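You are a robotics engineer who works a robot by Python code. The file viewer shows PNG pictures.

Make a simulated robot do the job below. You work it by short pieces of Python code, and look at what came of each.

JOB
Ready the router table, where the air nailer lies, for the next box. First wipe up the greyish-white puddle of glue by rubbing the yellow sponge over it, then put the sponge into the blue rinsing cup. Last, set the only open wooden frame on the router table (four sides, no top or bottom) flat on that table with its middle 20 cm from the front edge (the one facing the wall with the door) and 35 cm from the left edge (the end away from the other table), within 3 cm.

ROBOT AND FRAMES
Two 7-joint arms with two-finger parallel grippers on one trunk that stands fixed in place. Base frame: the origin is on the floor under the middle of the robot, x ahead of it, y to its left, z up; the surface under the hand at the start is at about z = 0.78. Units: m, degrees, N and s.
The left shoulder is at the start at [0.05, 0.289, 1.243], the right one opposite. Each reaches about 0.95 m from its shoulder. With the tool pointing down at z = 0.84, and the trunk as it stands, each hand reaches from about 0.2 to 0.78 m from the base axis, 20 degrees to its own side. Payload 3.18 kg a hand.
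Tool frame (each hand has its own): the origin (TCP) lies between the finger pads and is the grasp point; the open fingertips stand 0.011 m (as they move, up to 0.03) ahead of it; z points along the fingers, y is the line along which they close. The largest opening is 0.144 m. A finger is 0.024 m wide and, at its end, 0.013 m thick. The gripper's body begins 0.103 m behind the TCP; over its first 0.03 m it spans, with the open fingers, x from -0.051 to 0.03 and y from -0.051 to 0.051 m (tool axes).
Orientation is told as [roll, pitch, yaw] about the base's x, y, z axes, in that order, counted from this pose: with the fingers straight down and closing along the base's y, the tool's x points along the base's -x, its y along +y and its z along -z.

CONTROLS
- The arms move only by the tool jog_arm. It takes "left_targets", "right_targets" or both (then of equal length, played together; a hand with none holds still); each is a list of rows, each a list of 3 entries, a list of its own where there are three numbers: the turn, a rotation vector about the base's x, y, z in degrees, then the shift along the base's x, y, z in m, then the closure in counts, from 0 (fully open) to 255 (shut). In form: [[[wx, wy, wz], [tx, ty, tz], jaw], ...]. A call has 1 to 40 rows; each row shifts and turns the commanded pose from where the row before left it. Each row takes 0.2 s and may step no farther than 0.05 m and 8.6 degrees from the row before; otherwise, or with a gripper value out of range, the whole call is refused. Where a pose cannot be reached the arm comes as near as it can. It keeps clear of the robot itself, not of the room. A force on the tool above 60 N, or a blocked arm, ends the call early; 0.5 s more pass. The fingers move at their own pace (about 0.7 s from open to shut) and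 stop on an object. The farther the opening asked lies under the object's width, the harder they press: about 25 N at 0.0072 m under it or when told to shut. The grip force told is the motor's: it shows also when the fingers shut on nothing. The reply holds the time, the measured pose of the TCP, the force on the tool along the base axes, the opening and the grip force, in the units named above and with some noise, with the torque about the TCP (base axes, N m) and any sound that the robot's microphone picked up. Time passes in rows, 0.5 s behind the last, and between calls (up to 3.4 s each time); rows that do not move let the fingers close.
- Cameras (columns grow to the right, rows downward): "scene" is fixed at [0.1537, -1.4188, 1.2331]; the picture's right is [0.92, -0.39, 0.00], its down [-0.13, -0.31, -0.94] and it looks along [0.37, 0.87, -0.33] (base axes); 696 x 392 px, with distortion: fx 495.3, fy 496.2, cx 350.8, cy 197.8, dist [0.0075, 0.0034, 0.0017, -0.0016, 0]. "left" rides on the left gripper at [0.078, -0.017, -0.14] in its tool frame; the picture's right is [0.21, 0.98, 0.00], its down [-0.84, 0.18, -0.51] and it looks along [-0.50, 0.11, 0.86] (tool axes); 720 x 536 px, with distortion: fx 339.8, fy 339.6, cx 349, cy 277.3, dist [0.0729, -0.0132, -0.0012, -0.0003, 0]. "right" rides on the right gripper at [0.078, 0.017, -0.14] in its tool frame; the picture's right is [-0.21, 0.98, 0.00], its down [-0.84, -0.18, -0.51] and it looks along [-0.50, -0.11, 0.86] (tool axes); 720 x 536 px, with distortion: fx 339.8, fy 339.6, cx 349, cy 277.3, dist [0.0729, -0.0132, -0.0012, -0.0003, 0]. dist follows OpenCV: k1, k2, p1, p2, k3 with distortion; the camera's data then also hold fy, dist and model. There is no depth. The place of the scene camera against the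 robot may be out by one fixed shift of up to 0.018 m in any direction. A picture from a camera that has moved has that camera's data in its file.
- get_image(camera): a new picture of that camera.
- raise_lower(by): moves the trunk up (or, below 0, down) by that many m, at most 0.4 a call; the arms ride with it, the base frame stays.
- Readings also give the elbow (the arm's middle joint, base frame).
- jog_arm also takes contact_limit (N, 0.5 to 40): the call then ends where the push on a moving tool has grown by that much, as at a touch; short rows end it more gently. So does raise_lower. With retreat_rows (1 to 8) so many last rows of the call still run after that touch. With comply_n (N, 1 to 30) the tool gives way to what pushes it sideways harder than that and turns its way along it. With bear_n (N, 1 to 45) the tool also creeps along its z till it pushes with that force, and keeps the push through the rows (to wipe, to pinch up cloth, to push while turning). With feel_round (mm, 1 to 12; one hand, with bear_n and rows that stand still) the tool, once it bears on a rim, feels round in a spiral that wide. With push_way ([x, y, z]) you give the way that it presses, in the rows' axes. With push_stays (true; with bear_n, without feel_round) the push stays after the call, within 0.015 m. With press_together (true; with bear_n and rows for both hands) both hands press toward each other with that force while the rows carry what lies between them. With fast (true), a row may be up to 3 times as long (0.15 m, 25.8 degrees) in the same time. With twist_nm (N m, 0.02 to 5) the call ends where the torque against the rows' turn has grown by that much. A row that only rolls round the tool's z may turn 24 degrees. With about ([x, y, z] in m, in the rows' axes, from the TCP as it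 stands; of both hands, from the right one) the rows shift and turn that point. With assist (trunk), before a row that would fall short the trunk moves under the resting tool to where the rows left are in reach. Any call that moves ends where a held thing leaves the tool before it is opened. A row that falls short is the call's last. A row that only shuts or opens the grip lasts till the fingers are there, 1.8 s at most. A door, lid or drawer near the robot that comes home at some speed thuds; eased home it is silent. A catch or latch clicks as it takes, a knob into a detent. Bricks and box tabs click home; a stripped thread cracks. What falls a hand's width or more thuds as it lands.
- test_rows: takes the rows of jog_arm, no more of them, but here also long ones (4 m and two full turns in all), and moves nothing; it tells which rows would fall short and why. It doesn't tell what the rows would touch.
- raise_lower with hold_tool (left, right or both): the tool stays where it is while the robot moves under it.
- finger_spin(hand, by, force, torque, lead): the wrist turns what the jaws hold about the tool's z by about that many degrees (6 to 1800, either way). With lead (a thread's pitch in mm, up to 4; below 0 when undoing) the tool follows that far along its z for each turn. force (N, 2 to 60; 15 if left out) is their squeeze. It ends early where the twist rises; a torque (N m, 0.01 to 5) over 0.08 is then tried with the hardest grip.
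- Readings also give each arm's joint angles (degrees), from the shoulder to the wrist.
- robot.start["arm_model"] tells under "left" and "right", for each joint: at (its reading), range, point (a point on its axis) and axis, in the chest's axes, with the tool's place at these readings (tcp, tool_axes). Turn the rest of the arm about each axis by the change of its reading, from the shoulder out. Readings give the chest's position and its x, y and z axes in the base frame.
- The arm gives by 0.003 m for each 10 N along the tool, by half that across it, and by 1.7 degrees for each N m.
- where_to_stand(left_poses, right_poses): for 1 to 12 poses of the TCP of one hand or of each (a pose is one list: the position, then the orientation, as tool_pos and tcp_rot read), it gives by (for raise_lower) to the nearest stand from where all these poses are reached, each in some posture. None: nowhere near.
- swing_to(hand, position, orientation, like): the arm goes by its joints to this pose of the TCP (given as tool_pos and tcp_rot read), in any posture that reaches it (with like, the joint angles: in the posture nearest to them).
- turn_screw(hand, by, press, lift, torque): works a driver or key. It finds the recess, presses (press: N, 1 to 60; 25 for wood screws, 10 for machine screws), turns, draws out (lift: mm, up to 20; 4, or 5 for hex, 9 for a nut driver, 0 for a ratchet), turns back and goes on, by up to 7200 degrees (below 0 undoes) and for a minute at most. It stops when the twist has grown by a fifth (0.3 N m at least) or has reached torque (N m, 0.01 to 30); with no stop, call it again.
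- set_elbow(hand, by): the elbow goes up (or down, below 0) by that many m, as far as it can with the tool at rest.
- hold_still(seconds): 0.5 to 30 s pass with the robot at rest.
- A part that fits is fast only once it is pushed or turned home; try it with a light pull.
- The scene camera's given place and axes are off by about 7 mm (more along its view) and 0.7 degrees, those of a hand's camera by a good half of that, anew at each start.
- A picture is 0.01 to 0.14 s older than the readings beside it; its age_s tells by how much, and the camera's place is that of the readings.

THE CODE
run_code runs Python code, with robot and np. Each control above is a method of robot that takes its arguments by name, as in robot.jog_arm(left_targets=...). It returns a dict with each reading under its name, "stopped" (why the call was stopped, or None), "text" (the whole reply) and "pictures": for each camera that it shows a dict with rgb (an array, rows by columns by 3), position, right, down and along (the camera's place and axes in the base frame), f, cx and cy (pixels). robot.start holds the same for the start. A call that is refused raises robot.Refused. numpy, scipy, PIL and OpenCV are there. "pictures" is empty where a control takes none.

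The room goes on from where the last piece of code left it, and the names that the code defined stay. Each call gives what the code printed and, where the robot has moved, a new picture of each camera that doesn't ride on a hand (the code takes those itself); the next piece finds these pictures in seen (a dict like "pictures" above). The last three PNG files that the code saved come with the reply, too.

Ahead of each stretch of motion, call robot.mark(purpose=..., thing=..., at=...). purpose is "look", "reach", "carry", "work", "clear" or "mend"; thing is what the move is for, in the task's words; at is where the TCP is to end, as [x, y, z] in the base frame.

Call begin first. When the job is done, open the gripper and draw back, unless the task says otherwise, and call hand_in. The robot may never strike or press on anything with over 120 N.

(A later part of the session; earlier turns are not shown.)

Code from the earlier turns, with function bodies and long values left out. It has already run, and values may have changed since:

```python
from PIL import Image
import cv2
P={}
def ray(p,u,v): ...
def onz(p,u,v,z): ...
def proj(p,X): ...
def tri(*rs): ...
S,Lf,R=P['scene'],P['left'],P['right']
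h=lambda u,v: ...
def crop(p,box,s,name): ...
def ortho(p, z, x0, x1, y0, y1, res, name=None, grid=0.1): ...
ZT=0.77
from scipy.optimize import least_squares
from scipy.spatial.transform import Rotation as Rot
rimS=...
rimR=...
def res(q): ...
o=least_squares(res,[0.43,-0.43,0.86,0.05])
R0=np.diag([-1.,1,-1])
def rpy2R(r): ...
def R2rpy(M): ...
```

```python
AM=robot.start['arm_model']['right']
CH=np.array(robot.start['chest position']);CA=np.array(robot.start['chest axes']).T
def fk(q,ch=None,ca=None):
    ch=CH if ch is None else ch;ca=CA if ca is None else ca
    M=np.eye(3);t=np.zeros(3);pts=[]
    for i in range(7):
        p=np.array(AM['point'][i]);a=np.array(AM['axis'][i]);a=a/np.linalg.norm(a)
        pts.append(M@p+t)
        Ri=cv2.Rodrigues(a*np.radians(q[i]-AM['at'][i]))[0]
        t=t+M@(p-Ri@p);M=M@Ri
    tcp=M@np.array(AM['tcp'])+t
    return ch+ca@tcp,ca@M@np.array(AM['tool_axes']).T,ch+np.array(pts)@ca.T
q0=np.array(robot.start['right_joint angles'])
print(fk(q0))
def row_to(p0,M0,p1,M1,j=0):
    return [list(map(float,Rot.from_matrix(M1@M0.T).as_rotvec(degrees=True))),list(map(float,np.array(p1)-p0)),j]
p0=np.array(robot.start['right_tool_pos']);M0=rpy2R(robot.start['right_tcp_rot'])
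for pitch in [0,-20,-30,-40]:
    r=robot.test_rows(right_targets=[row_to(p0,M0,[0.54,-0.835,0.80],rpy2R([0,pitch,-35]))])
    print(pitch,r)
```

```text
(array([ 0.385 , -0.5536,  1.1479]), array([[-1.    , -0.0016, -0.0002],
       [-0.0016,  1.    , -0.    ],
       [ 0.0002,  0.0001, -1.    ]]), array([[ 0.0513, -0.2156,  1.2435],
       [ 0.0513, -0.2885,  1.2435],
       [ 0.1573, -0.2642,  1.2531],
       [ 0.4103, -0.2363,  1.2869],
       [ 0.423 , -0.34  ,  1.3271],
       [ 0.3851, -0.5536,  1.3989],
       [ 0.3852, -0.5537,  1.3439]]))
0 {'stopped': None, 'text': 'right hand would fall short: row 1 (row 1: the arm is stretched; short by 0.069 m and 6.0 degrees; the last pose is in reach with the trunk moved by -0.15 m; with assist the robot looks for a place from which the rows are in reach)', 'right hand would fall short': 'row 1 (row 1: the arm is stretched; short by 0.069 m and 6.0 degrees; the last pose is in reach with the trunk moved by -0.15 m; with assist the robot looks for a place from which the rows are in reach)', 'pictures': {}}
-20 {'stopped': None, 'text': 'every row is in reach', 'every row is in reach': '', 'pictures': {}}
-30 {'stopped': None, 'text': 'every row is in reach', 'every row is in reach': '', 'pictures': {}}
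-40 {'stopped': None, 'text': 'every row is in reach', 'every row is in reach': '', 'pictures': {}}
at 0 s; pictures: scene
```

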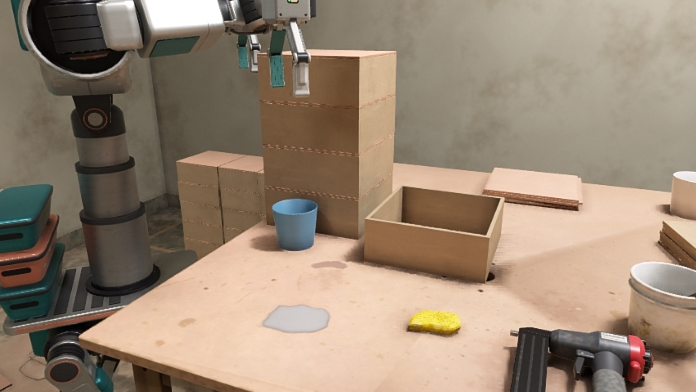

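```python
lim=np.array(AM['range'])
eu=np.array([1,-1,0])/2**.5;ev=np.array([1,1,0])/2**.5;ez=np.array([0,0,1.])
SC=np.array([0.570,-0.289,0.97])
def dstack(X):
    D=np.atleast_2d(X)-SC;L=np.abs(np.stack([D@eu,D@ev,D@ez],1))-[0.127,0.127,0.205]
    return np.linalg.norm(np.maximum(L,0),axis=1).min()
def seg(a,b): return a+np.linspace(0,1,15)[:,None]*(b-a)
def ik(p,M,qi,fix=None):
    def f(q):
        t,Mq,_=fk(q);r=list((t-p)*100)+list(Rot.from_matrix(Mq@M.T).as_rotvec()*30)
        r+= [(q[fix[0]]-fix[1])*0.1] if fix else list((q-qi)*1e-3)
        return r
    o=least_squares(f,np.clip(qi,lim[:,0]+.1,lim[:,1]-.1),bounds=(lim[:,0],lim[:,1]),max_nfev=60)
    return o.x,np.linalg.norm(o.fun[:6])
def info(q):
    t,M,pts=fk(q);return 'q %s E %s ua %.3f fa %.3f hand %.3f'%(np.round(q).astype(int),np.round(pts[3],2),dstack(seg(pts[1],pts[3])),dstack(seg(pts[3],pts[5])),dstack(seg(pts[5],t-0.1*M[:,2])))
print(info(q0))
def scan(n,p,M):
    print(n)
    for j3 in [90,70,45,20,0,-20,-45,-70,-100]:
        best=None
        for w in [(24,138,27),(90,90,30),(-60,-90,-90),(130,60,60)]:
            q,e=ik(np.array(p),M,np.array([60,20,j3,80,*w],float),(2,j3))
            if e<0.05 and abs(q[2]-j3)<2 and (best is None or abs(best[5]-q[5])>5): print('  ',info(q));best=q
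for n,p,r in [('sponge',[0.535,-0.83,0.80],[0,-35,-33]),('wipe',[0.33,-0.72,0.80],[0,-35,-33]),('cup',[0.42,-0.44,0.90],[0,0,-45]),('frame',[0.626,-0.66,0.83],[0,-15,-45]),('place',[0.311,-0.833,0.83],[0,-15,-45])]:
    scan(n,p,rpy2R(r))
```

```text
q [ 95 -13  70 110  24 139  27] E [ 0.41 -0.24  1.29] ua 0.114 fa 0.114 hand 0.204
sponge
   q [ 57  18  90  61 131  73 103] E [ 0.33 -0.43  1.06] ua 0.139 fa 0.139 hand 0.323
   q [ 57  18  90  61  -8 -73 -36] E [ 0.33 -0.43  1.06] ua 0.139 fa 0.139 hand 0.323
   q [ 57  18  90  61 131  73 103] E [ 0.33 -0.43  1.06] ua 0.139 fa 0.139 hand 0.323
   q [ 43  20  70  61 146  79 117] E [ 0.28 -0.44  1.01] ua 0.182 fa 0.182 hand 0.323
   q [ 43  20  70  61  11 -79 -19] E [ 0.28 -0.44  1.01] ua 0.182 fa 0.182 hand 0.323
   q [ 43  20  70  61 146  79 117] E [ 0.28 -0.44  1.01] ua 0.182 fa 0.182 hand 0.323
   q [ 26  29  45  61  34 -79   2] E [ 0.21 -0.49  0.98] ua 0.266 fa 0.269 hand 0.323
   q [ 15  44  20  61  53 -70  19] E [ 0.14 -0.55  1.01] ua 0.320 fa 0.320 hand 0.323
   q [ 11  57   0  61  65 -59  28] E [ 0.12 -0.59  1.05] ua 0.331 fa 0.323 hand 0.323
   q [ 15  66 -20  61  72 -49  33] E [ 0.12 -0.62  1.1 ] ua 0.334 fa 0.323 hand 0.323
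   q [ 26  73 -45  61  79 -40  36] E [ 0.13 -0.63  1.14] ua 0.334 fa 0.323 hand 0.323
   q [  26   73  -45   61 -122   40 -164] E [ 0.13 -0.63  1.14] ua 0.334 fa 0.323 hand 0.323
   q [ 26  73 -45  61  79 -40  36] E [ 0.13 -0.63  1.14] ua 0.334 fa 0.323 hand 0.323
   q [ 43  76 -70  61  83 -34  38] E [ 0.14 -0.63  1.16] ua 0.332 fa 0.323 hand 0.323
   q [  43   76  -70   61 -114   34 -159] E [ 0.14 -0.63  1.16] ua 0.332 fa 0.323 hand 0.323
   q [ 43  76 -70  61  83 -34  38] E [ 0.14 -0.63  1.16] ua 0.332 fa 0.323 hand 0.323
   q [  64   76 -100   61   88  -27   39] E [ 0.15 -0.63  1.19] ua 0.329 fa 0.323 hand 0.323
   q [  64   76 -100   61 -106   27 -155] E [ 0.15 -0.63  1.19] ua 0.329 fa 0.323 hand 0.323
   q [  64   76 -100   61   88  -27   39] E [ 0.15 -0.63  1.19] ua 0.329 fa 0.323 hand 0.323
wipe
   q [ 34  -1  90 110 141 110  81] E [ 0.25 -0.31  0.94] ua 0.140 fa 0.140 hand 0.359
   q [  34   -1   90  110   33 -110  -27] E [ 0.25 -0.31  0.94] ua 0.140 fa 0.140 hand 0.359
   q [ 34  -1  90 110 141 110  81] E [ 0.25 -0.31  0.94] ua 0.140 fa 0.140 hand 0.359
   q [  8   4  70 110 161 106 111] E [ 0.11 -0.34  0.89] ua 0.282 fa 0.280 hand 0.359
   q [   8    4   70  110   48 -106   -2] E [ 0.11 -0.34  0.89] ua 0.282 fa 0.280 hand 0.359
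   q [  8   4  70 110 161 106 111] E [ 0.11 -0.34  0.89] ua 0.282 fa 0.280 hand 0.359
   q [-29  27  45 110  58 -80  30] E [-0.08 -0.48  0.96] ua 0.346 fa 0.377 hand 0.359
   q [-29 112 -45 110 150  33 -31] E [ 0.13 -0.63  1.33] ua 0.342 fa 0.377 hand 0.359
   q [  46  103 -100  110   19  -30  111] E [ 0.01 -0.65  1.28] ua 0.346 fa 0.378 hand 0.359
cup
   q [  37   74  -45  119  111 -110  120] E [ 0.14 -0.63  1.16] ua 0.331 fa 0.086 hand 0.086
   q [  58   77  -70  119  110 -101  117] E [ 0.15 -0.64  1.19] ua 0.331 fa 0.086 hand 0.086
   q [  58   77  -70  119 -132  101 -125] E [ 0.15 -0.64  1.19] ua 0.331 fa 0.086 hand 0.086
   q [  58   77  -70  119  110 -101  117] E [ 0.15 -0.64  1.19] ua 0.331 fa 0.086 hand 0.086
   q [  85   78 -100  119  109  -93  115] E [ 0.16 -0.64  1.23] ua 0.331 fa 0.086 hand 0.086
   q [  85   78 -100  119 -126   93 -120] E [ 0.16 -0.64  1.23] ua 0.331 fa 0.086 hand 0.086
   q [  85   78 -100  119  109  -93  115] E [ 0.16 -0.64  1.23] ua 0.331 fa 0.086 hand 0.086
frame
   q [ 72   3  90  57  88  79 140] E [ 0.4  -0.34  1.13] ua 0.031 fa 0.031 hand 0.146
   q [ 72   3  90  57 -47 -79   5] E [ 0.4  -0.34  1.13] ua 0.031 fa 0.031 hand 0.146
   q [ 72   3  90  57  88  79 140] E [ 0.4  -0.34  1.13] ua 0.031 fa 0.031 hand 0.146
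   q [ 62   5  70  57 101  92 141] E [ 0.37 -0.35  1.08] ua 0.054 fa 0.054 hand 0.146
   q [ 62   5  70  57 -24 -92  16] E [ 0.37 -0.35  1.08] ua 0.054 fa 0.054 hand 0.146
   q [ 62   5  70  57 101  92 141] E [ 0.37 -0.35  1.08] ua 0.054 fa 0.054 hand 0.146
   q [ 50  12  45  57 120 104 147] E [ 0.33 -0.39  1.03] ua 0.109 fa 0.101 hand 0.146
   q [  50   12   45   57    6 -104   33] E [ 0.33 -0.39  1.03] ua 0.109 fa 0.100 hand 0.146
   q [ 50  12  45  57 120 104 147] E [ 0.33 -0.39  1.03] ua 0.109 fa 0.101 hand 0.146
   q [ 42  24  20  57 144 109 159] E [ 0.29 -0.45  1.02] ua 0.181 fa 0.121 hand 0.146
   q [  42   24   20   57   35 -109   50] E [ 0.29 -0.45  1.02] ua 0.181 fa 0.121 hand 0.146
   q [ 42  24  20  57 144 109 159] E [ 0.29 -0.45  1.02] ua 0.181 fa 0.121 hand 0.146
   q [  40   35    0   57   54 -107   60] E [ 0.27 -0.5   1.03] ua 0.234 fa 0.133 hand 0.146
   q [  42   44  -20   57   68 -100   66] E [ 0.25 -0.53  1.06] ua 0.263 fa 0.139 hand 0.146
   q [ 50  53 -45  57  81 -90  69] E [ 0.25 -0.56  1.11] ua 0.276 fa 0.143 hand 0.146
   q [  50   53  -45   57 -152   90 -164] E [ 0.25 -0.56  1.11] ua 0.276 fa 0.143 hand 0.146
   q [ 50  53 -45  57  81 -90  69] E [ 0.25 -0.56  1.11] ua 0.276 fa 0.143 hand 0.146
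   q [ 62  57 -70  57  91 -80  70] E [ 0.25 -0.58  1.15] ua 0.278 fa 0.144 hand 0.146
   q [  62   57  -70   57 -135   80 -156] E [ 0.25 -0.58  1.15] ua 0.278 fa 0.144 hand 0.146
   q [ 62  57 -70  57  91 -80  70] E [ 0.25 -0.58  1.15] ua 0.278 fa 0.144 hand 0.146
   q [  78   58 -100   57  102  -69   69] E [ 0.27 -0.58  1.19] ua 0.275 fa 0.144 hand 0.146
   q [  78   58 -100   57 -116   69 -149] E [ 0.27 -0.58  1.19] ua 0.275 fa 0.144 hand 0.146
   q [  78   58 -100   57  102  -69   69] E [ 0.27 -0.58  1.19] ua 0.275 fa 0.144 hand 0.146
place
   q [ 51  22  90  82 105 110  89] E [ 0.31 -0.45  1.04] ua 0.176 fa 0.176 hand 0.441
   q [  51   22   90   82   -4 -110  -20] E [ 0.31 -0.45  1.04] ua 0.176 fa 0.176 hand 0.441
   q [ 51  22  90  82 105 110  89] E [ 0.31 -0.45  1.04] ua 0.176 fa 0.176 hand 0.441
   q [ 25  26  70  82 127 126 105] E [ 0.19 -0.48  0.96] ua 0.272 fa 0.273 hand 0.441
   q [  25   26   70   82   37 -126   14] E [ 0.19 -0.48  0.96] ua 0.272 fa 0.273 hand 0.441
   q [ 25  26  70  82 127 126 105] E [ 0.19 -0.48  0.96] ua 0.272 fa 0.273 hand 0.441
   q [ -17   49   45   82   78 -106   43] E [ 0.01 -0.58  1.02] ua 0.346 fa 0.441 hand 0.441
   q [-17 109 -45  82 134 -26  21] E [ 0.1  -0.64  1.33] ua 0.345 fa 0.441 hand 0.441
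   q [ -17  109  -45   82  -59   26 -172] E [ 0.1  -0.64  1.33] ua 0.345 fa 0.441 hand 0.441
   q [-17 109 -45  82 134 -26  21] E [ 0.1  -0.64  1.33] ua 0.345 fa 0.441 hand 0.441
   q [ 25 101 -70  82 113 -40  37] E [ 0.04 -0.65  1.29] ua 0.346 fa 0.441 hand 0.441
   q [  25  101  -70   82  -88   40 -164] E [ 0.04 -0.65  1.29] ua 0.346 fa 0.441 hand 0.441
   q [ 25 101 -70  82 113 -40  37] E [ 0.04 -0.65  1.29] ua 0.346 fa 0.441 hand 0.441
   q [  65  101 -100   82  105  -50   41] E [ 0.02 -0.65  1.25] ua 0.346 fa 0.441 hand 0.441
   q [  65  101 -100   82 -101   50 -165] E [ 0.02 -0.65  1.25] ua 0.346 fa 0.441 hand 0.441
   q [  65  101 -100   82  105  -50   41] E [ 0.02 -0.65  1.25] ua 0.346 fa 0.441 hand 0.441
at 0 s; pictures: none, as the robot has not moved
```

```python
Mh=rpy2R([0,-28,-33]);ph=np.array([0.535,-0.83,0.805])-0.14*Mh[:,2]+[0,0,0.02]
print(ph)
for j3,w in [(-45,(80,-45,40)),(-70,(85,-40,40)),(-45,(-120,45,-160)),(-20,(70,-55,40))]:
    q1,e=ik(ph,Mh,np.array([35,75,j3,80,*w],float),(2,j3));print('target',info(q1),e)
    for s in np.linspace(0,1,11):
        q=q0+s*(q1-q0);t,M,pts=fk(q)
        d=ph-p0;dev=np.linalg.norm(t-(p0+np.clip((t-p0)@d/(d@d),0,1)*d))
        print('   ',np.round(t,2),np.round(M[:,2],2),'dev %.2f tip %.2f'%(dev,dstack(t)),info(q))
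```

```text
[ 0.4799 -0.7942  0.9486]
target q [ 28  95 -45  86  96 -57  47] E [ 0.07 -0.65  1.26] ua 0.346 fa 0.323 hand 0.322 6.679434676557346e-11
    [ 0.39 -0.55  1.15] [-0. -0. -1.] dev 0.00 tip 0.19 q [ 95 -13  70 110  24 139  27] E [ 0.41 -0.24  1.29] ua 0.114 fa 0.114 hand 0.204
    [ 0.29 -0.67  1.2 ] [-0.27 -0.33 -0.9 ] dev 0.15 tip 0.34 q [ 89  -2  58 107  31 119  29] E [ 0.42 -0.3   1.25] ua 0.075 fa 0.075 hand 0.316
    [ 0.21 -0.75  1.31] [-0.56 -0.59 -0.58] dev 0.31 tip 0.47 q [ 82   9  47 105  39 100  31] E [ 0.41 -0.37  1.21] ua 0.058 fa 0.058 hand 0.372
    [ 0.17 -0.77  1.45] [-0.72 -0.69 -0.07] dev 0.43 tip 0.57 q [ 75  20  35 103  46  80  33] E [ 0.38 -0.43  1.18] ua 0.103 fa 0.103 hand 0.384
    [ 0.21 -0.73  1.6 ] [-0.65 -0.58  0.49] dev 0.52 tip 0.61 q [ 68  30  24 100  53  61  35] E [ 0.35 -0.48  1.16] ua 0.168 fa 0.168 hand 0.373
    [ 0.34 -0.66  1.68] [-0.29 -0.33  0.9 ] dev 0.55 tip 0.59 q [62 41 12 98 60 41 37] E [ 0.3  -0.53  1.14] ua 0.235 fa 0.228 hand 0.342
    [ 0.5  -0.59  1.66] [ 0.24 -0.05  0.97] dev 0.53 tip 0.51 q [55 52  1 95 67 21 39] E [ 0.25 -0.58  1.14] ua 0.278 fa 0.256 hand 0.295
    [ 0.65 -0.56  1.52] [0.74 0.12 0.66] dev 0.46 tip 0.37 q [ 48  63 -11  93  74   2  41] E [ 0.2  -0.61  1.15] ua 0.309 fa 0.242 hand 0.243
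    [ 0.72 -0.59  1.31] [0.99 0.12 0.08] dev 0.37 tip 0.23 q [ 41  74 -22  91  82 -18  43] E [ 0.15 -0.63  1.18] ua 0.330 fa 0.217 hand 0.186
    [ 0.65 -0.68  1.09] [ 0.86 -0.04 -0.51] dev 0.22 tip 0.23 q [ 35  84 -34  88  89 -37  45] E [ 0.1  -0.65  1.21] ua 0.342 fa 0.246 hand 0.209
    [ 0.48 -0.79  0.95] [ 0.39 -0.26 -0.88] dev 0.00 tip 0.34 q [ 28  95 -45  86  96 -57  47] E [ 0.07 -0.65  1.26] ua 0.346 fa 0.323 hand 0.322
target q [ 56  94 -70  86  95 -60  48] E [ 0.06 -0.65  1.25] ua 0.346 fa 0.323 hand 0.322 2.0034241964286307e-12
    [ 0.39 -0.55  1.15] [-0. -0. -1.] dev 0.00 tip 0.19 q [ 95 -13  70 110  24 139  27] E [ 0.41 -0.24  1.29] ua 0.114 fa 0.114 hand 0.204
    [ 0.29 -0.67  1.23] [-0.23 -0.38 -0.9 ] dev 0.17 tip 0.34 q [ 91  -2  56 107  31 119  29] E [ 0.42 -0.3   1.27] ua 0.093 fa 0.094 hand 0.328
    [ 0.2  -0.74  1.36] [-0.51 -0.65 -0.57] dev 0.33 tip 0.48 q [ 87   9  42 105  38  99  31] E [ 0.41 -0.36  1.25] ua 0.085 fa 0.085 hand 0.407
    [ 0.16 -0.73  1.53] [-0.7  -0.71 -0.04] dev 0.48 tip 0.59 q [ 83  19  28 103  45  79  33] E [ 0.39 -0.42  1.23] ua 0.109 fa 0.109 hand 0.427
    [ 0.19 -0.66  1.68] [-0.67 -0.53  0.52] dev 0.58 tip 0.65 q [ 80  30  14 100  52  59  35] E [ 0.36 -0.48  1.22] ua 0.156 fa 0.156 hand 0.421
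    [ 0.31 -0.56  1.76] [-0.35 -0.2   0.91] dev 0.62 tip 0.64 q [76 40  0 98 59 39 37] E [ 0.33 -0.52  1.2 ] ua 0.213 fa 0.213 hand 0.389
    [ 0.49 -0.48  1.73] [0.18 0.12 0.98] dev 0.60 tip 0.56 q [ 72  51 -14  95  66  20  39] E [ 0.28 -0.57  1.2 ] ua 0.264 fa 0.252 hand 0.335
    [ 0.66 -0.47  1.58] [0.7  0.27 0.66] dev 0.52 tip 0.41 q [ 68  62 -28  93  74   0  41] E [ 0.23 -0.6   1.2 ] ua 0.297 fa 0.251 hand 0.267
    [ 0.73 -0.54  1.35] [0.98 0.2  0.09] dev 0.41 tip 0.24 q [ 64  72 -42  91  81 -20  44] E [ 0.18 -0.63  1.21] ua 0.323 fa 0.213 hand 0.194
    [ 0.67 -0.66  1.12] [ 0.86 -0.03 -0.5 ] dev 0.25 tip 0.22 q [ 60  83 -56  88  88 -40  46] E [ 0.12 -0.65  1.22] ua 0.339 fa 0.229 hand 0.191
    [ 0.48 -0.79  0.95] [ 0.39 -0.26 -0.88] dev 0.00 tip 0.34 q [ 56  94 -70  86  95 -60  48] E [ 0.06 -0.65  1.25] ua 0.346 fa 0.323 hand 0.322
target q [  28   95  -45   86 -114   57 -163] E [ 0.07 -0.65  1.26] ua 0.346 fa 0.323 hand 0.322 5.969932147393346e-14
    [ 0.39 -0.55  1.15] [-0. -0. -1.] dev 0.00 tip 0.19 q [ 95 -13  70 110  24 139  27] E [ 0.41 -0.24  1.29] ua 0.114 fa 0.114 hand 0.204
    [ 0.25 -0.62  1.2 ] [-0.44 -0.12 -0.89] dev 0.16 tip 0.33 q [ 89  -2  58 107  10 131   8] E [ 0.42 -0.3   1.25] ua 0.075 fa 0.075 hand 0.313
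    [ 0.14 -0.61  1.31] [-0.81 -0.06 -0.58] dev 0.30 tip 0.43 q [ 82   9  47 105  -3 122 -11] E [ 0.41 -0.37  1.21] ua 0.058 fa 0.058 hand 0.372
    [ 0.11 -0.55  1.43] [-0.97  0.17 -0.17] dev 0.39 tip 0.46 q [ 75  20  35 103 -17 114 -30] E [ 0.38 -0.43  1.18] ua 0.103 fa 0.103 hand 0.384
    [ 0.16 -0.46  1.52] [-0.84  0.51  0.18] dev 0.45 tip 0.45 q [ 68  30  24 100 -31 106 -49] E [ 0.35 -0.48  1.16] ua 0.168 fa 0.168 hand 0.373
    [ 0.29 -0.37  1.54] [-0.46  0.82  0.33] dev 0.44 tip 0.39 q [ 62  41  12  98 -45  98 -68] E [ 0.3  -0.53  1.14] ua 0.234 fa 0.228 hand 0.342
    [ 0.45 -0.33  1.47] [0.02 0.98 0.21] dev 0.40 tip 0.30 q [ 55  52   1  95 -59  90 -87] E [ 0.25 -0.58  1.14] ua 0.278 fa 0.256 hand 0.281
    [ 0.57 -0.37  1.33] [ 0.42  0.9  -0.11] dev 0.32 tip 0.15 q [  48   63  -11   93  -73   81 -106] E [ 0.2  -0.61  1.15] ua 0.309 fa 0.242 hand 0.166
    [ 0.62 -0.47  1.16] [ 0.61  0.61 -0.51] dev 0.25 tip 0.04 q [  41   74  -22   91  -87   73 -125] E [ 0.15 -0.63  1.18] ua 0.330 fa 0.217 hand 0.074
    [ 0.58 -0.63  1.02] [ 0.58  0.18 -0.8 ] dev 0.16 tip 0.16 q [  35   84  -34   88 -100   65 -144] E [ 0.1  -0.65  1.21] ua 0.342 fa 0.246 hand 0.182
    [ 0.48 -0.79  0.95] [ 0.39 -0.26 -0.88] dev 0.00 tip 0.34 q [  28   95  -45   86 -114   57 -163] E [ 0.07 -0.65  1.26] ua 0.346 fa 0.323 hand 0.322
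target q [-12 108 -21  86 106 -39  43] E [ 0.1  -0.64  1.33] ua 0.345 fa 0.322 hand 0.322 0.08831387679426642
    [ 0.39 -0.55  1.15] [-0. -0. -1.] dev 0.00 tip 0.19 q [ 95 -13  70 110  24 139  27] E [ 0.41 -0.24  1.29] ua 0.114 fa 0.114 hand 0.204
    [ 0.29 -0.67  1.16] [-0.31 -0.29 -0.91] dev 0.15 tip 0.34 q [ 85  -1  60 107  32 121  28] E [ 0.42 -0.31  1.22] ua 0.048 fa 0.048 hand 0.306
    [ 0.2  -0.76  1.24] [-0.61 -0.52 -0.6 ] dev 0.29 tip 0.47 q [ 74  11  51 105  41 103  30] E [ 0.39 -0.38  1.16] ua 0.064 fa 0.064 hand 0.344
    [ 0.16 -0.8   1.37] [-0.76 -0.64 -0.1 ] dev 0.40 tip 0.56 q [ 63  23  42 103  49  85  32] E [ 0.35 -0.45  1.12] ua 0.142 fa 0.142 hand 0.354
    [ 0.2  -0.8   1.51] [-0.65 -0.6   0.46] dev 0.47 tip 0.59 q [ 52  35  33 100  57  68  33] E [ 0.29 -0.51  1.09] ua 0.226 fa 0.226 hand 0.346
    [ 0.32 -0.76  1.59] [-0.26 -0.43  0.86] dev 0.49 tip 0.56 q [41 47 24 98 65 50 35] E [ 0.23 -0.56  1.08] ua 0.285 fa 0.287 hand 0.322
    [ 0.48 -0.7   1.57] [ 0.29 -0.21  0.93] dev 0.46 tip 0.47 q [31 59 15 95 73 32 37] E [ 0.17 -0.61  1.11] ua 0.319 fa 0.290 hand 0.290
    [ 0.62 -0.67  1.44] [ 0.78 -0.04  0.62] dev 0.40 tip 0.34 q [20 71  6 93 81 14 38] E [ 0.12 -0.63  1.15] ua 0.336 fa 0.265 hand 0.262
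    [ 0.67 -0.67  1.25] [1.   0.02 0.05] dev 0.31 tip 0.24 q [ 9 83 -3 90 90 -4 40] E [ 0.09 -0.65  1.21] ua 0.343 fa 0.261 hand 0.216
    [ 0.62 -0.72  1.06] [ 0.84 -0.07 -0.53] dev 0.18 tip 0.25 q [ -2  95 -12  88  98 -21  41] E [ 0.08 -0.65  1.27] ua 0.345 fa 0.284 hand 0.245
    [ 0.48 -0.79  0.95] [ 0.39 -0.26 -0.88] dev 0.00 tip 0.34 q [-12 108 -21  86 106 -39  43] E [ 0.1  -0.64  1.33] ua 0.345 fa 0.322 hand 0.322
at 0 s; pictures: none, as the robot has not moved
```

```python
from scipy.spatial.transform import Slerp
def follow(q,pb,Mb,n=12,j3=None,show=False):
    pa,Ma,_=fk(q);sl=Slerp([0,1],Rot.from_matrix([Ma,Mb]));a=q[2];me=0;md=9
    for s in np.linspace(0,1,n+1)[1:]:
        q,e=ik(pa+s*(np.array(pb)-pa),sl(s).as_matrix(),q,None if j3 is None else (2,a+s*(j3-a)));me=max(me,e)
        t,M,pts=fk(q);md=min(md,dstack(seg(pts[1],pts[3])),dstack(seg(pts[3],pts[5])))
        if show: print('     ',info(q),round(e,2))
    return q,me,md
keys=[('hover',ph,[0,-28,-33]),('sponge',[0.535,-0.83,0.80],[0,-28,-33]),('wipe',[0.33,-0.72,0.80],[0,-28,-33]),('cup',[0.42,-0.44,0.92],[0,30,-90]),('frame',[0.626,-0.66,0.83],[0,-15,-45]),('place',[0.311,-0.833,0.83],[0,-15,-45])]
for j3 in [None,110,130,143]:
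    q=q0.copy();print('j3',j3)
    for n,p,r in keys:
        q,e,md=follow(q,p,rpy2R(r),j3=j3);print('  ',n,info(q),'err %.2f mind %.3f'%(e,md))
```

```text
j3 None
   hover q [ 55  16  69  86 113 117  93] E [ 0.34 -0.42  1.05] ua 0.128 fa 0.128 hand 0.322 err 0.00 mind 0.015
   sponge q [ 52  22  78  54 130  80 114] E [ 0.31 -0.45  1.05] ua 0.171 fa 0.171 hand 0.326 err 0.00 mind 0.129
   wipe q [ 33   1  85 107 131 116  83] E [ 0.25 -0.33  0.94] ua 0.144 fa 0.144 hand 0.357 err 0.00 mind 0.128
   cup q [ 79 -14  95 106  35 155 111] E [ 0.4  -0.23  1.17] ua 0.031 fa 0.000 hand 0.121 err 0.00 mind 0.000
   frame q [ 55   8  57  57 111  99 143] E [ 0.35 -0.36  1.05] ua 0.079 fa 0.079 hand 0.146 err 0.00 mind 0.000
   place q [ 36  24  78  82 116 122  96] E [ 0.24 -0.46  0.99] ua 0.225 fa 0.225 hand 0.441 err 0.00 mind 0.084
j3 110
   hover q [ 99  15 110  86  89  70  83] E [ 0.39 -0.41  1.29] ua 0.142 fa 0.142 hand 0.322 err 0.00 mind 0.114
   sponge q [ 73  23 110  54 104  63 103] E [ 0.36 -0.46  1.14] ua 0.144 fa 0.144 hand 0.326 err 0.00 mind 0.107
   wipe q [ 65   6 110 107 118  98  59] E [ 0.37 -0.35  1.08] ua 0.060 fa 0.060 hand 0.357 err 0.00 mind 0.060
   cup q [ 93 -11 110 106  46 125 132] E [ 0.41 -0.25  1.25] ua 0.077 fa 0.047 hand 0.121 err 0.00 mind 0.009
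   frame q [ 83   5 110  57  73  65 142] E [ 0.41 -0.35  1.19] ua 0.032 fa 0.032 hand 0.146 err 0.00 mind 0.026
   place q [ 78  26 110  82  90  82  85] E [ 0.36 -0.48  1.17] ua 0.157 fa 0.157 hand 0.441 err 0.00 mind 0.032
j3 130
   hover q [121  28 130  86  74  39  88] E [ 0.33 -0.48  1.39] ua 0.259 fa 0.265 hand 0.322 err 0.00 mind 0.124
   sponge q [ 85  29 130  54  88  48 101] E [ 0.35 -0.49  1.19] ua 0.168 fa 0.168 hand 0.326 err 0.00 mind 0.165
   wipe q [ 94  22 130 107 114  70  42] E [ 0.38 -0.45  1.24] ua 0.139 fa 0.139 hand 0.357 err 0.00 mind 0.139
   cup q [112   0 130 106  46  93 151] E [ 0.4  -0.31  1.36] ua 0.173 fa 0.118 hand 0.121 err 0.00 mind 0.118
   frame q [ 92  10 130  57  55  51 149] E [ 0.41 -0.38  1.24] ua 0.080 fa 0.066 hand 0.146 err 0.00 mind 0.064
   place q [109  42 130  82  70  43  92] E [ 0.3  -0.55  1.31] ua 0.268 fa 0.281 hand 0.441 err 0.00 mind 0.077
j3 143
   hover q [137  41 143  86  40  18 115] E [ 0.25 -0.54  1.42] ua 0.312 fa 0.314 hand 0.322 err 0.00 mind 0.130
   sponge q [ 91  35 143  54  76  38 103] E [ 0.34 -0.51  1.22] ua 0.201 fa 0.201 hand 0.326 err 0.00 mind 0.201
   wipe q [129  53 142 107 131  31   6] E [ 0.23 -0.59  1.35] ua 0.316 fa 0.350 hand 0.357 err 0.02 mind 0.202
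   cup q [123  12 143 106  39  72 166] E [ 0.36 -0.38  1.41] ua 0.234 fa 0.156 hand 0.121 err 0.00 mind 0.156
   frame q [ 98  16 143  57  39  43 158] E [ 0.4  -0.4   1.26] ua 0.117 fa 0.085 hand 0.146 err 0.00 mind 0.085
   place q [142  62 140  82  -9  18 154] E [ 0.16 -0.62  1.35] ua 0.335 fa 0.417 hand 0.440 err 0.10 mind 0.103
at 0 s; pictures: none, as the robot has not moved
```

```python
keys=[('hover',ph,[0,-28,-33]),('sponge',[0.535,-0.83,0.80],[0,-28,-33]),('wipe',[0.33,-0.72,0.80],[0,-28,-33]),('cup',[0.42,-0.44,0.92],[0,30,-90]),('preframe',[0.61,-0.65,0.93],[0,-10,-45]),('frame',[0.629,-0.657,0.83],[0,-10,-45]),('place',[0.314,-0.83,0.83],[0,-10,-45])]
for j3 in [100,115,130,140]:
    q,e,md=follow(q0.copy(),p0,M0,j3=j3);print('j3',j3,info(q))
    for n,p,r in keys:
        q,e,md=follow(q,p,rpy2R(r));print('  ',n,info(q),'err %.2f mind %.3f'%(e,md))
```

```text
j3 100 q [125 -16 100 110  30  95  63] E [ 0.35 -0.22  1.44] ua 0.250 fa 0.258 hand 0.205
   hover q [ 96  14 107  86  91  74  83] E [ 0.4  -0.41  1.27] ua 0.124 fa 0.124 hand 0.322 err 0.00 mind 0.124
   sponge q [ 76  24 115  54 101  59 102] E [ 0.36 -0.46  1.15] ua 0.147 fa 0.147 hand 0.326 err 0.00 mind 0.110
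   wipe q [ 82  14 122 107 115  83  49] E [ 0.39 -0.4   1.18] ua 0.079 fa 0.079 hand 0.357 err 0.00 mind 0.079
   cup q [104  -6 122 106  48 106 143] E [ 0.41 -0.28  1.31] ua 0.134 fa 0.089 hand 0.121 err 0.00 mind 0.058
   preframe q [ 93   3 107  64  61  78 137] E [ 0.41 -0.34  1.25] ua 0.082 fa 0.070 hand 0.151 err 0.00 mind 0.070
   frame q [ 82   9 109  49  66  72 146] E [ 0.4  -0.37  1.18] ua 0.052 fa 0.052 hand 0.160 err 0.00 mind 0.048
   place q [ 89  32 117  78  76  70  93] E [ 0.35 -0.5   1.22] ua 0.188 fa 0.188 hand 0.438 err 0.00 mind 0.051
j3 115 q [139 -11 115 110  23  79  79] E [ 0.3  -0.25  1.51] ua 0.296 fa 0.293 hand 0.205
   hover q [115  23 124  86  80  49  85] E [ 0.35 -0.45  1.36] ua 0.228 fa 0.231 hand 0.322 err 0.00 mind 0.228
   sponge q [ 87  31 135  54  84  45 101] E [ 0.35 -0.5   1.21] ua 0.179 fa 0.179 hand 0.326 err 0.00 mind 0.177
   wipe q [101  28 134 107 115  62  37] E [ 0.36 -0.48  1.28] ua 0.187 fa 0.187 hand 0.357 err 0.00 mind 0.176
   cup q [115   3 134 106  45  87 155] E [ 0.39 -0.33  1.38] ua 0.191 fa 0.130 hand 0.121 err 0.00 mind 0.130
   preframe q [103   8 125  64  45  64 145] E [ 0.4  -0.36  1.31] ua 0.139 fa 0.093 hand 0.151 err 0.00 mind 0.093
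   frame q [ 90  13 128  49  49  61 152] E [ 0.4  -0.39  1.22] ua 0.081 fa 0.074 hand 0.160 err 0.00 mind 0.073
   place q [108  42 131  78  57  46 103] E [ 0.3  -0.55  1.3 ] ua 0.267 fa 0.278 hand 0.438 err 0.00 mind 0.084
j3 130 q [154  -2 130 110   7  66 101] E [ 0.23 -0.3   1.56] ua 0.329 fa 0.294 hand 0.205
   hover q [136  40 142  86  47  19 109] E [ 0.26 -0.54  1.42] ua 0.307 fa 0.311 hand 0.322 err 0.00 mind 0.286
   sponge q [ 93  37 147  54  71  35 104] E [ 0.33 -0.52  1.23] ua 0.213 fa 0.213 hand 0.326 err 0.00 mind 0.213
   wipe q [109  35 138 107 117  52  31] E [ 0.33 -0.52  1.31] ua 0.244 fa 0.245 hand 0.357 err 0.00 mind 0.217
   cup q [119   7 138 106  43  80 160] E [ 0.38 -0.35  1.4 ] ua 0.211 fa 0.142 hand 0.121 err 0.00 mind 0.142
   preframe q [106  10 131  64  39  60 149] E [ 0.4  -0.38  1.32] ua 0.158 fa 0.101 hand 0.151 err 0.00 mind 0.101
   frame q [ 92  15 134  49  42  58 155] E [ 0.4  -0.4   1.23] ua 0.095 fa 0.081 hand 0.160 err 0.00 mind 0.081
   place q [115  46 134  78  47  39 111] E [ 0.28 -0.57  1.32] ua 0.287 fa 0.314 hand 0.438 err 0.00 mind 0.095
j3 140 q [163   8 140 110 -10  61 119] E [ 0.18 -0.36  1.58] ua 0.342 fa 0.294 hand 0.205
   hover q [141  46 146  86  15  14 137] E [ 0.22 -0.56  1.42] ua 0.321 fa 0.319 hand 0.322 err 0.00 mind 0.286
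   sponge q [ 93  37 147  54  71  35 104] E [ 0.33 -0.52  1.23] ua 0.213 fa 0.213 hand 0.326 err 0.00 mind 0.213
   wipe q [109  35 138 107 117  52  31] E [ 0.33 -0.52  1.31] ua 0.244 fa 0.245 hand 0.357 err 0.00 mind 0.217
   cup q [119   7 138 106  43  80 160] E [ 0.38 -0.35  1.4 ] ua 0.211 fa 0.142 hand 0.121 err 0.00 mind 0.142
   preframe q [106  10 131  64  39  60 149] E [ 0.4  -0.38  1.32] ua 0.158 fa 0.101 hand 0.151 err 0.00 mind 0.101
   frame q [ 92  15 134  49  42  58 155] E [ 0.4  -0.4   1.23] ua 0.095 fa 0.081 hand 0.160 err 0.00 mind 0.081
   place q [115  46 134  78  47  39 111] E [ 0.28 -0.57  1.32] ua 0.287 fa 0.314 hand 0.438 err 0.00 mind 0.095
at 0 s; pictures: none, as the robot has not moved
```

```python
last=robot.start
def cur(): return np.array(last['right_tool_pos']),rpy2R(last['right_tcp_rot'])
def rep(r,full=False):
    global last,CH,CA
    if 'right_tool_pos' in r:
        last=r;CH=np.array(r['chest position']);CA=np.array(r['chest axes']).T
    print('\n'.join(l for l in r['text'].split('\n') if not l.startswith(('left_','chest axes','trunk travel'))))
    print('stopped',r['stopped'],'|',info(np.array(last['right_joint angles'])));return r
def rows_from(poses,jaws):
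    return [row_to(*poses[i],*poses[i+1],int(round(jaws[i]))) for i in range(len(poses)-1)]
def line(pa,Ma,pb,Mb,n,ease=True):
    s=np.linspace(0,1,n+1)
    if ease: s=0.35*s+0.65*(1-np.cos(np.pi*s))/2
    sl=Slerp([0,1],Rot.from_matrix([Ma,Mb]))
    return [(pa+x*(np.array(pb)-pa),sl(min(x,1)).as_matrix()) for x in s]
robot.mark(purpose='reach',thing='yellow sponge',at=[0.535,-0.83,0.805])
rep(robot.set_elbow(hand='right',by=0.21))
pa,Ma=cur()
path=line(pa,Ma,ph,Mh,12);jaws=np.linspace(0,100,13)[1:]
rows=rows_from(path,jaws)
if last['right_elbow'][2]>1.45:
    rep(robot.jog_arm(right_targets=rows[:6]))
    P['r1']=robot.get_image(camera='right')['pictures']['right'];crop(P['r1'],(0,0,720,536),2,'a.png')
```

```text
time_s: 0.8
right_tool_pos: [0.3842, -0.5539, 1.1475]
right_tcp_rot: [-0.1, 0.0, 0.0]
right_ft_force: [-0.3, -0.3, 0.8]
right_wrist_torque: [0.0, 0.03, 0.01]
right_gripper_width: 0.1438
right_grip_force: 0.0
right_joint angles: [95.3, -12.8, 69.6, 109.9, 24.3, 138.8, 26.8]
right_elbow: [0.4109, -0.238, 1.2869]
right hand out of reach, approached as far as the arm can: row 1
chest position: [0.0312, 0.0001, 1.2435]
stopped None | q [ 95 -13  70 110  24 139  27] E [ 0.41 -0.24  1.29] ua 0.114 fa 0.114 hand 0.205
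at 1 s; pictures: scene
```

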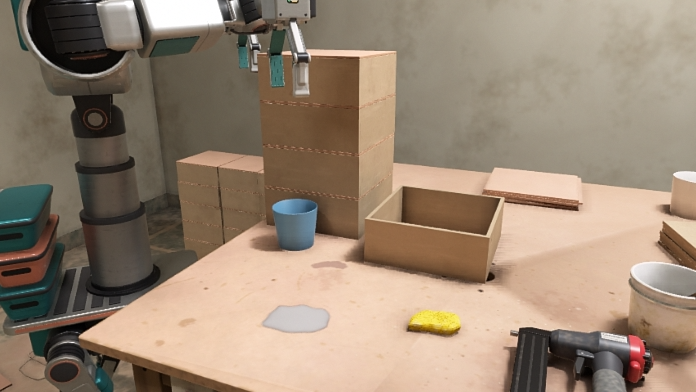

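```python
for p,r in [([0.42,-0.70,1.14],[0,-10,-12]),([0.42,-0.72,1.14],[0,0,-10]),([0.40,-0.72,1.14],[0,-12,-12]),([0.40,-0.70,1.15],[0,-5,0])]:
    print(p,r);q,e,md=follow(q0.copy(),p,rpy2R(r),n=6,show=True)
    q,e,md=follow(q,ph,Mh,n=6);print(info(q),md)
```

```text
[0.42, -0.7, 1.14] [0, -10, -12]
      q [ 95  -9  70 107  27 140  28] E [ 0.41 -0.26  1.28] ua 0.108 fa 0.109 hand 0.218 0.0
      q [ 94  -5  69 104  29 141  29] E [ 0.41 -0.29  1.28] ua 0.103 fa 0.106 hand 0.232 0.0
      q [ 94  -1  69 101  32 142  31] E [ 0.41 -0.31  1.28] ua 0.100 fa 0.101 hand 0.245 0.0
      q [ 93   2  69  98  35 143  32] E [ 0.41 -0.33  1.27] ua 0.097 fa 0.097 hand 0.259 0.0
      q [ 92   6  68  94  38 145  34] E [ 0.41 -0.36  1.27] ua 0.097 fa 0.097 hand 0.274 0.0
      q [ 91  10  67  90  41 146  37] E [ 0.4  -0.38  1.26] ua 0.100 fa 0.100 hand 0.289 0.0
q [ 57  15  70  86 111 116  92] E [ 0.34 -0.41  1.06] ua 0.121 fa 0.121 hand 0.322 0.07658481855514886
[0.42, -0.72, 1.14] [0, 0, -10]
      q [ 95  -8  70 105  26 140  28] E [ 0.41 -0.26  1.28] ua 0.108 fa 0.109 hand 0.219 0.0
      q [ 94  -4  70 101  27 141  30] E [ 0.41 -0.29  1.28] ua 0.103 fa 0.106 hand 0.233 0.0
      q [ 94   0  70  95  29 142  32] E [ 0.41 -0.32  1.28] ua 0.103 fa 0.103 hand 0.247 0.0
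      q [ 93   5  69  90  30 143  34] E [ 0.41 -0.35  1.27] ua 0.103 fa 0.103 hand 0.263 0.0
      q [ 93  10  69  84  32 145  37] E [ 0.4  -0.38  1.27] ua 0.109 fa 0.109 hand 0.281 0.0
      q [ 92  14  68  77  34 146  40] E [ 0.4  -0.41  1.27] ua 0.122 fa 0.122 hand 0.300 0.0
q [ 57  15  71  86 111 116  92] E [ 0.34 -0.41  1.06] ua 0.120 fa 0.120 hand 0.322 0.09805002364265157
[0.4, -0.72, 1.14] [0, -12, -12]
      q [ 95  -8  70 107  27 139  27] E [ 0.41 -0.26  1.29] ua 0.109 fa 0.110 hand 0.223 0.0
      q [ 95  -4  70 105  30 140  28] E [ 0.41 -0.29  1.28] ua 0.105 fa 0.107 hand 0.241 0.0
      q [ 94   0  69 102  33 141  29] E [ 0.41 -0.32  1.28] ua 0.104 fa 0.104 hand 0.260 0.0
      q [ 93   4  69  99  36 142  30] E [ 0.41 -0.35  1.27] ua 0.103 fa 0.103 hand 0.278 0.0
      q [ 93   9  69  95  40 144  32] E [ 0.41 -0.37  1.27] ua 0.106 fa 0.106 hand 0.298 0.0
      q [ 91  13  68  91  43 145  34] E [ 0.4  -0.4   1.26] ua 0.113 fa 0.113 hand 0.318 0.0
q [ 57  15  71  86 111 115  92] E [ 0.35 -0.41  1.07] ua 0.117 fa 0.117 hand 0.322 0.09019526386931571
[0.4, -0.7, 1.15] [0, -5, 0]
      q [ 96  -9  70 107  26 139  26] E [ 0.41 -0.26  1.29] ua 0.112 fa 0.114 hand 0.220 0.0
      q [ 96  -5  70 104  28 139  26] E [ 0.41 -0.28  1.29] ua 0.112 fa 0.115 hand 0.236 0.0
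      q [ 96  -1  71 100  30 139  26] E [ 0.41 -0.31  1.29] ua 0.113 fa 0.116 hand 0.252 0.0
      q [ 96   2  71  96  31 140  26] E [ 0.41 -0.33  1.29] ua 0.118 fa 0.118 hand 0.268 0.0
      q [ 96   6  71  92  33 140  27] E [ 0.41 -0.36  1.29] ua 0.122 fa 0.122 hand 0.284 0.0
      q [ 96  10  71  88  35 140  28] E [ 0.4  -0.38  1.29] ua 0.130 fa 0.130 hand 0.302 0.0
q [ 60  14  73  86 109 113  90] E [ 0.35 -0.41  1.08] ua 0.110 fa 0.110 hand 0.322 0.08115212102436536
at 1 s; pictures: none, as the robot has not moved
```

```python
def snap(k,name='a.png',cam='right'):
    P[k]=robot.get_image(camera=cam)['pictures'][cam]
    if name: crop(P[k],(0,0,P[k]['rgb'].shape[1],P[k]['rgb'].shape[0]),2,name)
    P[k]['tcp']=cur()
    return P[k]
pa,Ma=cur()
path=line(pa,Ma,[0.425,-0.735,1.147],rpy2R([0,-7,-18]),8)
rows=rows_from(path,np.linspace(0,80,9)[1:])
print(robot.test_rows(right_targets=rows)['text'])
rep(robot.jog_arm(right_targets=rows))
snap('r1');
```

```text
every row is in reach
time_s: 3.0
right_tool_pos: [0.4243, -0.7353, 1.1475]
right_tcp_rot: [0.3, -7.0, -17.9]
right_ft_force: [-0.4, 0.3, 0.6]
right_wrist_torque: [-0.01, 0.02, 0.02]
right_gripper_width: 0.0989
right_grip_force: 0.1
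right_joint angles: [93.2, 15.1, 68.5, 79.7, 43.3, 141.1, 50.4]
right_elbow: [0.3945, -0.4126, 1.2772]
right joints allow a turn about the tool's z of: [130.0, -310.0]
chest position: [0.03, 0.0007, 1.2463]
stopped None | q [ 93  15  68  80  43 141  50] E [ 0.39 -0.41  1.28] ua 0.132 fa 0.132 hand 0.314
at 3 s; pictures: scene, a.png
```

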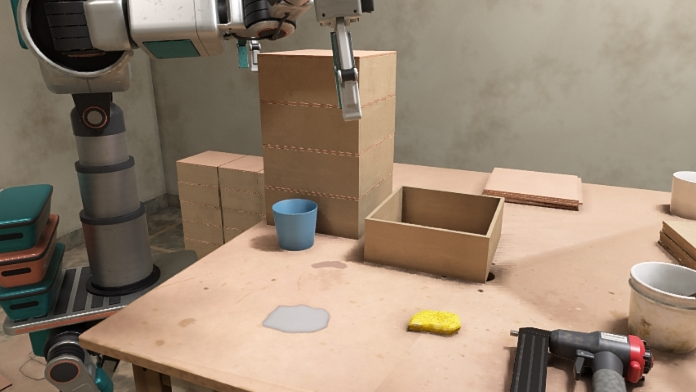

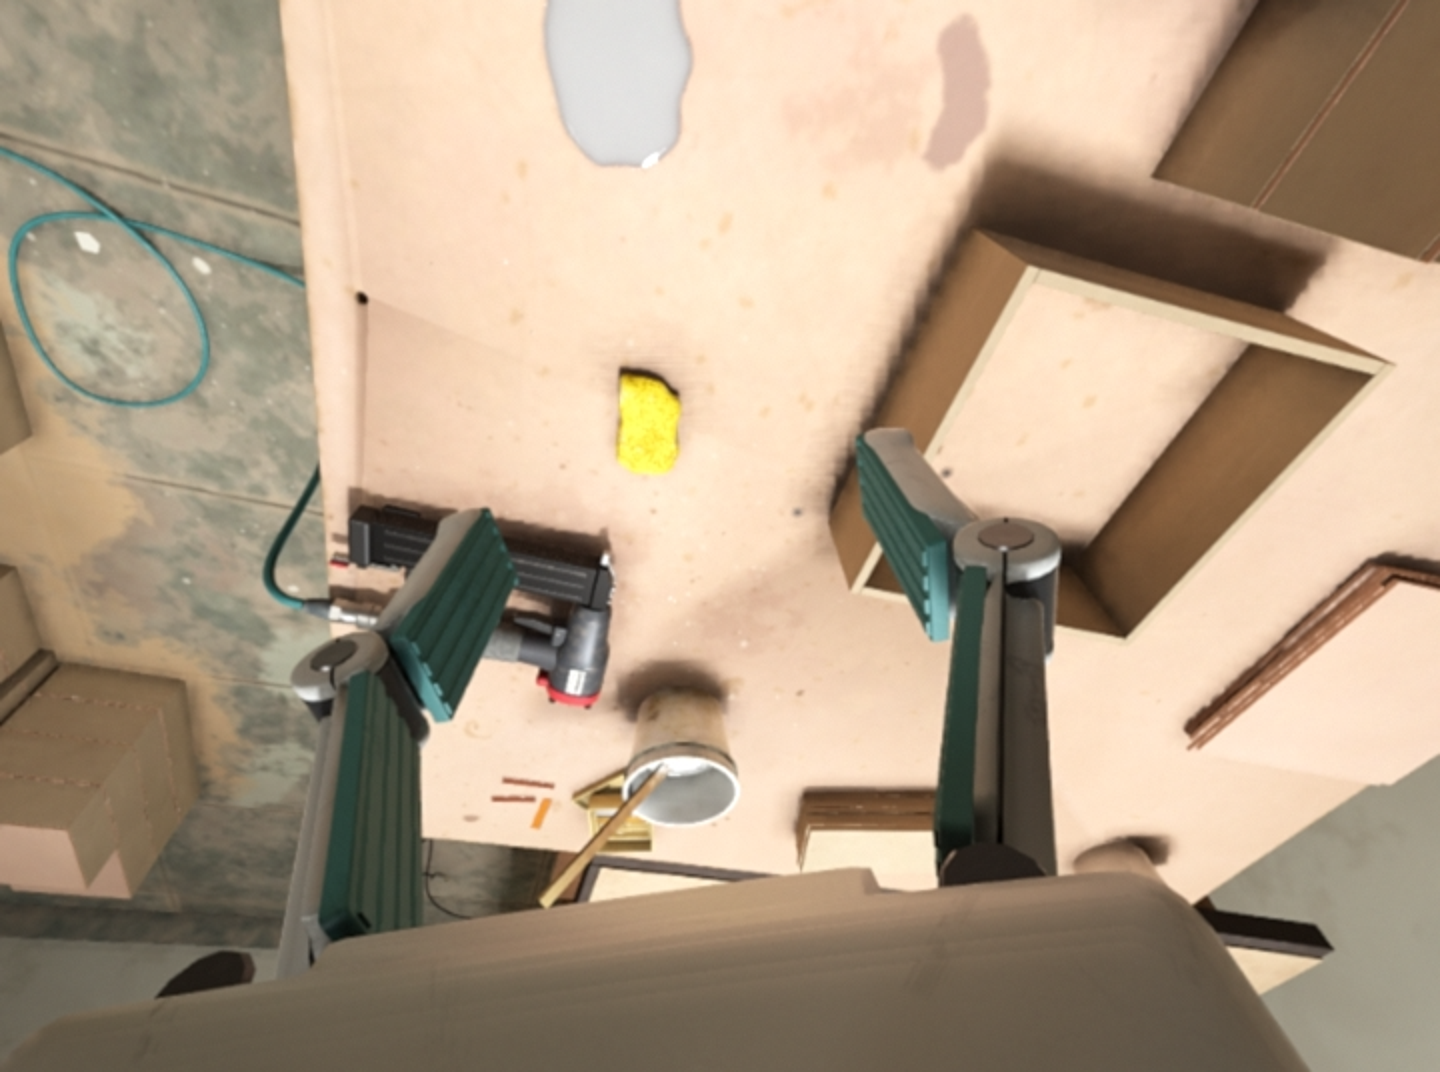

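```python
qn=np.array(last['right_joint angles']);pa,Ma=cur()
for j3 in [110,120]:
    q,e,md=follow(qn.copy(),pa,Ma,j3=j3);print('j3',j3,info(q))
    for n,p,r in keys:
        q,e,md=follow(q,p,rpy2R(r),n=8);print('  ',n,info(q),'err %.2f mind %.3f'%(e,md))
R1=P['r1']
for n,a,b in [('hole edge',(149,368),(362,298)),('hole',(544,660),(797,512)),('stack',(849,489),(1153,177)),('frame top',(720,538),(1030,264)),('frame top far',(786,848),(1127,639)),('hole2',(680,661),(947,472))]:
    print(n,tri(ray(R,*h(*a)),ray(R1,*h(*b))))
rep(robot.set_elbow(hand='right',by=0.19));
```

```text
j3 110 q [132  15 110  80  24  83  93] E [ 0.31 -0.41  1.47] ua 0.285 fa 0.328 hand 0.315
   hover q [118  26 128  85  77  43  87] E [ 0.34 -0.47  1.38] ua 0.249 fa 0.253 hand 0.322 err 0.00 mind 0.249
   sponge q [ 88  33 140  53  79  41 102] E [ 0.34 -0.51  1.21] ua 0.192 fa 0.192 hand 0.326 err 0.00 mind 0.192
   wipe q [103  31 136 107 116  57  35] E [ 0.35 -0.49  1.29] ua 0.211 fa 0.211 hand 0.357 err 0.00 mind 0.195
   cup q [115   4 135 105  45  85 156] E [ 0.39 -0.34  1.38] ua 0.197 fa 0.133 hand 0.121 err 0.00 mind 0.133
   preframe q [104   8 127  64  44  63 147] E [ 0.4  -0.37  1.31] ua 0.144 fa 0.096 hand 0.151 err 0.00 mind 0.096
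   frame q [ 90  14 129  47  47  61 154] E [ 0.4  -0.4   1.22] ua 0.086 fa 0.077 hand 0.160 err 0.00 mind 0.076
   place q [109  43 132  77  55  45 105] E [ 0.29 -0.55  1.31] ua 0.273 fa 0.288 hand 0.438 err 0.00 mind 0.095
j3 120 q [142  19 120  80  12  75 105] E [ 0.27 -0.43  1.5 ] ua 0.311 fa 0.368 hand 0.315
   hover q [134  39 141  85  51  21 106] E [ 0.26 -0.53  1.42] ua 0.306 fa 0.309 hand 0.322 err 0.00 mind 0.301
   sponge q [ 92  37 147  53  71  35 105] E [ 0.33 -0.52  1.23] ua 0.213 fa 0.213 hand 0.326 err 0.00 mind 0.213
   wipe q [107  35 138 107 117  53  31] E [ 0.33 -0.51  1.31] ua 0.240 fa 0.240 hand 0.357 err 0.00 mind 0.219
   cup q [117   6 137 105  44  82 159] E [ 0.38 -0.35  1.39] ua 0.206 fa 0.139 hand 0.121 err 0.00 mind 0.139
   preframe q [105  10 130  64  40  61 148] E [ 0.4  -0.37  1.32] ua 0.153 fa 0.099 hand 0.151 err 0.00 mind 0.099
   frame q [ 91  15 133  47  44  59 155] E [ 0.4  -0.4   1.23] ua 0.092 fa 0.081 hand 0.160 err 0.00 mind 0.080
   place q [112  45 134  77  50  41 109] E [ 0.28 -0.56  1.32] ua 0.282 fa 0.304 hand 0.438 err 0.00 mind 0.101
hole edge (array([ 0.3641, -0.9528,  0.7829]), [np.float64(0.0009787564649762666), np.float64(0.0009787564649760003)])
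hole (array([ 0.6842, -0.769 ,  0.776 ]), [np.float64(0.0011946504560241772), np.float64(0.0011946504560241984)])
stack (array([ 0.5659, -0.4658,  0.7749]), [np.float64(0.00010822454650642811), np.float64(0.00010822454650668536)])
frame top (array([ 0.5354, -0.5713,  0.8692]), [np.float64(0.0018154943848635193), np.float64(0.0018154943848635906)])
frame top far (array([ 0.874 , -0.574 ,  0.8722]), [np.float64(0.0007024506774059838), np.float64(0.0007024506774062937)])
hole2 (array([ 0.7133, -0.6423,  0.7751]), [np.float64(0.0010303725132076442), np.float64(0.0010303725132075258)])
time_s: 4.9
right_tool_pos: [0.4245, -0.7359, 1.1483]
right_tcp_rot: [0.0, -7.3, -17.7]
right_ft_force: [0.7, -0.4, -0.3]
right_wrist_torque: [0.01, 0.04, 0.03]
right_gripper_width: 0.0989
right_grip_force: 0.1
right_joint angles: [131.7, 14.0, 108.5, 79.6, 25.3, 84.6, 91.4]
right_elbow: [0.3154, -0.4053, 1.4661]
chest position: [0.0295, -0.0009, 1.2416]
stopped None | q [132  14 108  80  25  85  91] E [ 0.32 -0.41  1.46] ua 0.279 fa 0.319 hand 0.316
at 5 s; pictures: scene
```

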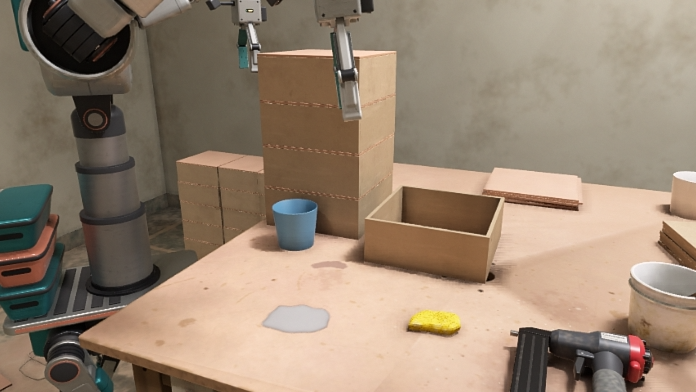

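```python
ZT=0.776
def sponge_mask(p):
    a=p['rgb'].astype(int);m=((a[...,1]-a[...,2]>75)&(a[...,0]-a[...,1]<45)&(a[...,0]>100)).astype('u1')
    cs,_=cv2.findContours(m,cv2.RETR_EXTERNAL,cv2.CHAIN_APPROX_NONE);return max(cs,key=cv2.contourArea)[:,0]
def sponge(p,z):
    c=sponge_mask(p);W=np.array([onz(p,u,v,z)[:2] for u,v in c]);return cv2.minAreaRect((W*1000).astype('f'))
print(sponge(R1,0.79),sponge(S,0.785))
c=np.array(sponge(R1,0.79)[0])/1000
Mh=rpy2R([0,-28,-33]);tip=np.array([c[0],c[1],ZT+0.01])
ph=tip-(0.028+0.085)*Mh[:,2]+[0,0,0.005];print(ph)
pa,Ma=cur();rows=rows_from(line(pa,Ma,ph,Mh,11),np.linspace(80,110,12)[1:])
print(robot.test_rows(right_targets=rows)['text'])
rep(robot.jog_arm(right_targets=rows));snap('r2');print(sponge(P['r2'],0.79))
```

```text
((540.286376953125, -834.12451171875), (49.626319885253906, 82.57469940185547), 55.91495132446289) ((544.4149169921875, -839.205322265625), (58.575374603271484, 79.28612518310547), 52.99420166015625)
[ 0.4958 -0.8052  0.8908]
every row is in reach
time_s: 7.6
right_tool_pos: [0.4946, -0.8039, 0.8896]
right_tcp_rot: [0.2, -27.6, -33.5]
right_ft_force: [-0.1, 0.5, 0.0]
right_wrist_torque: [0.02, 0.01, -0.04]
right_gripper_width: 0.082
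right_grip_force: 0.0
right_joint angles: [107.9, 27.6, 130.9, 77.4, 81.8, 43.8, 88.5]
right_elbow: [0.3511, -0.4786, 1.3195]
right joints allow a turn about the tool's z of: [80.0, -270.0]
chest position: [0.0304, 0.0005, 1.2434]
stopped None | q [108  28 131  77  82  44  88] E [ 0.35 -0.48  1.32] ua 0.215 fa 0.214 hand 0.322
((541.4480590820312, -833.486572265625), (49.86576843261719, 85.35371398925781), 52.724151611328125)
at 8 s; pictures: scene, a.png
```

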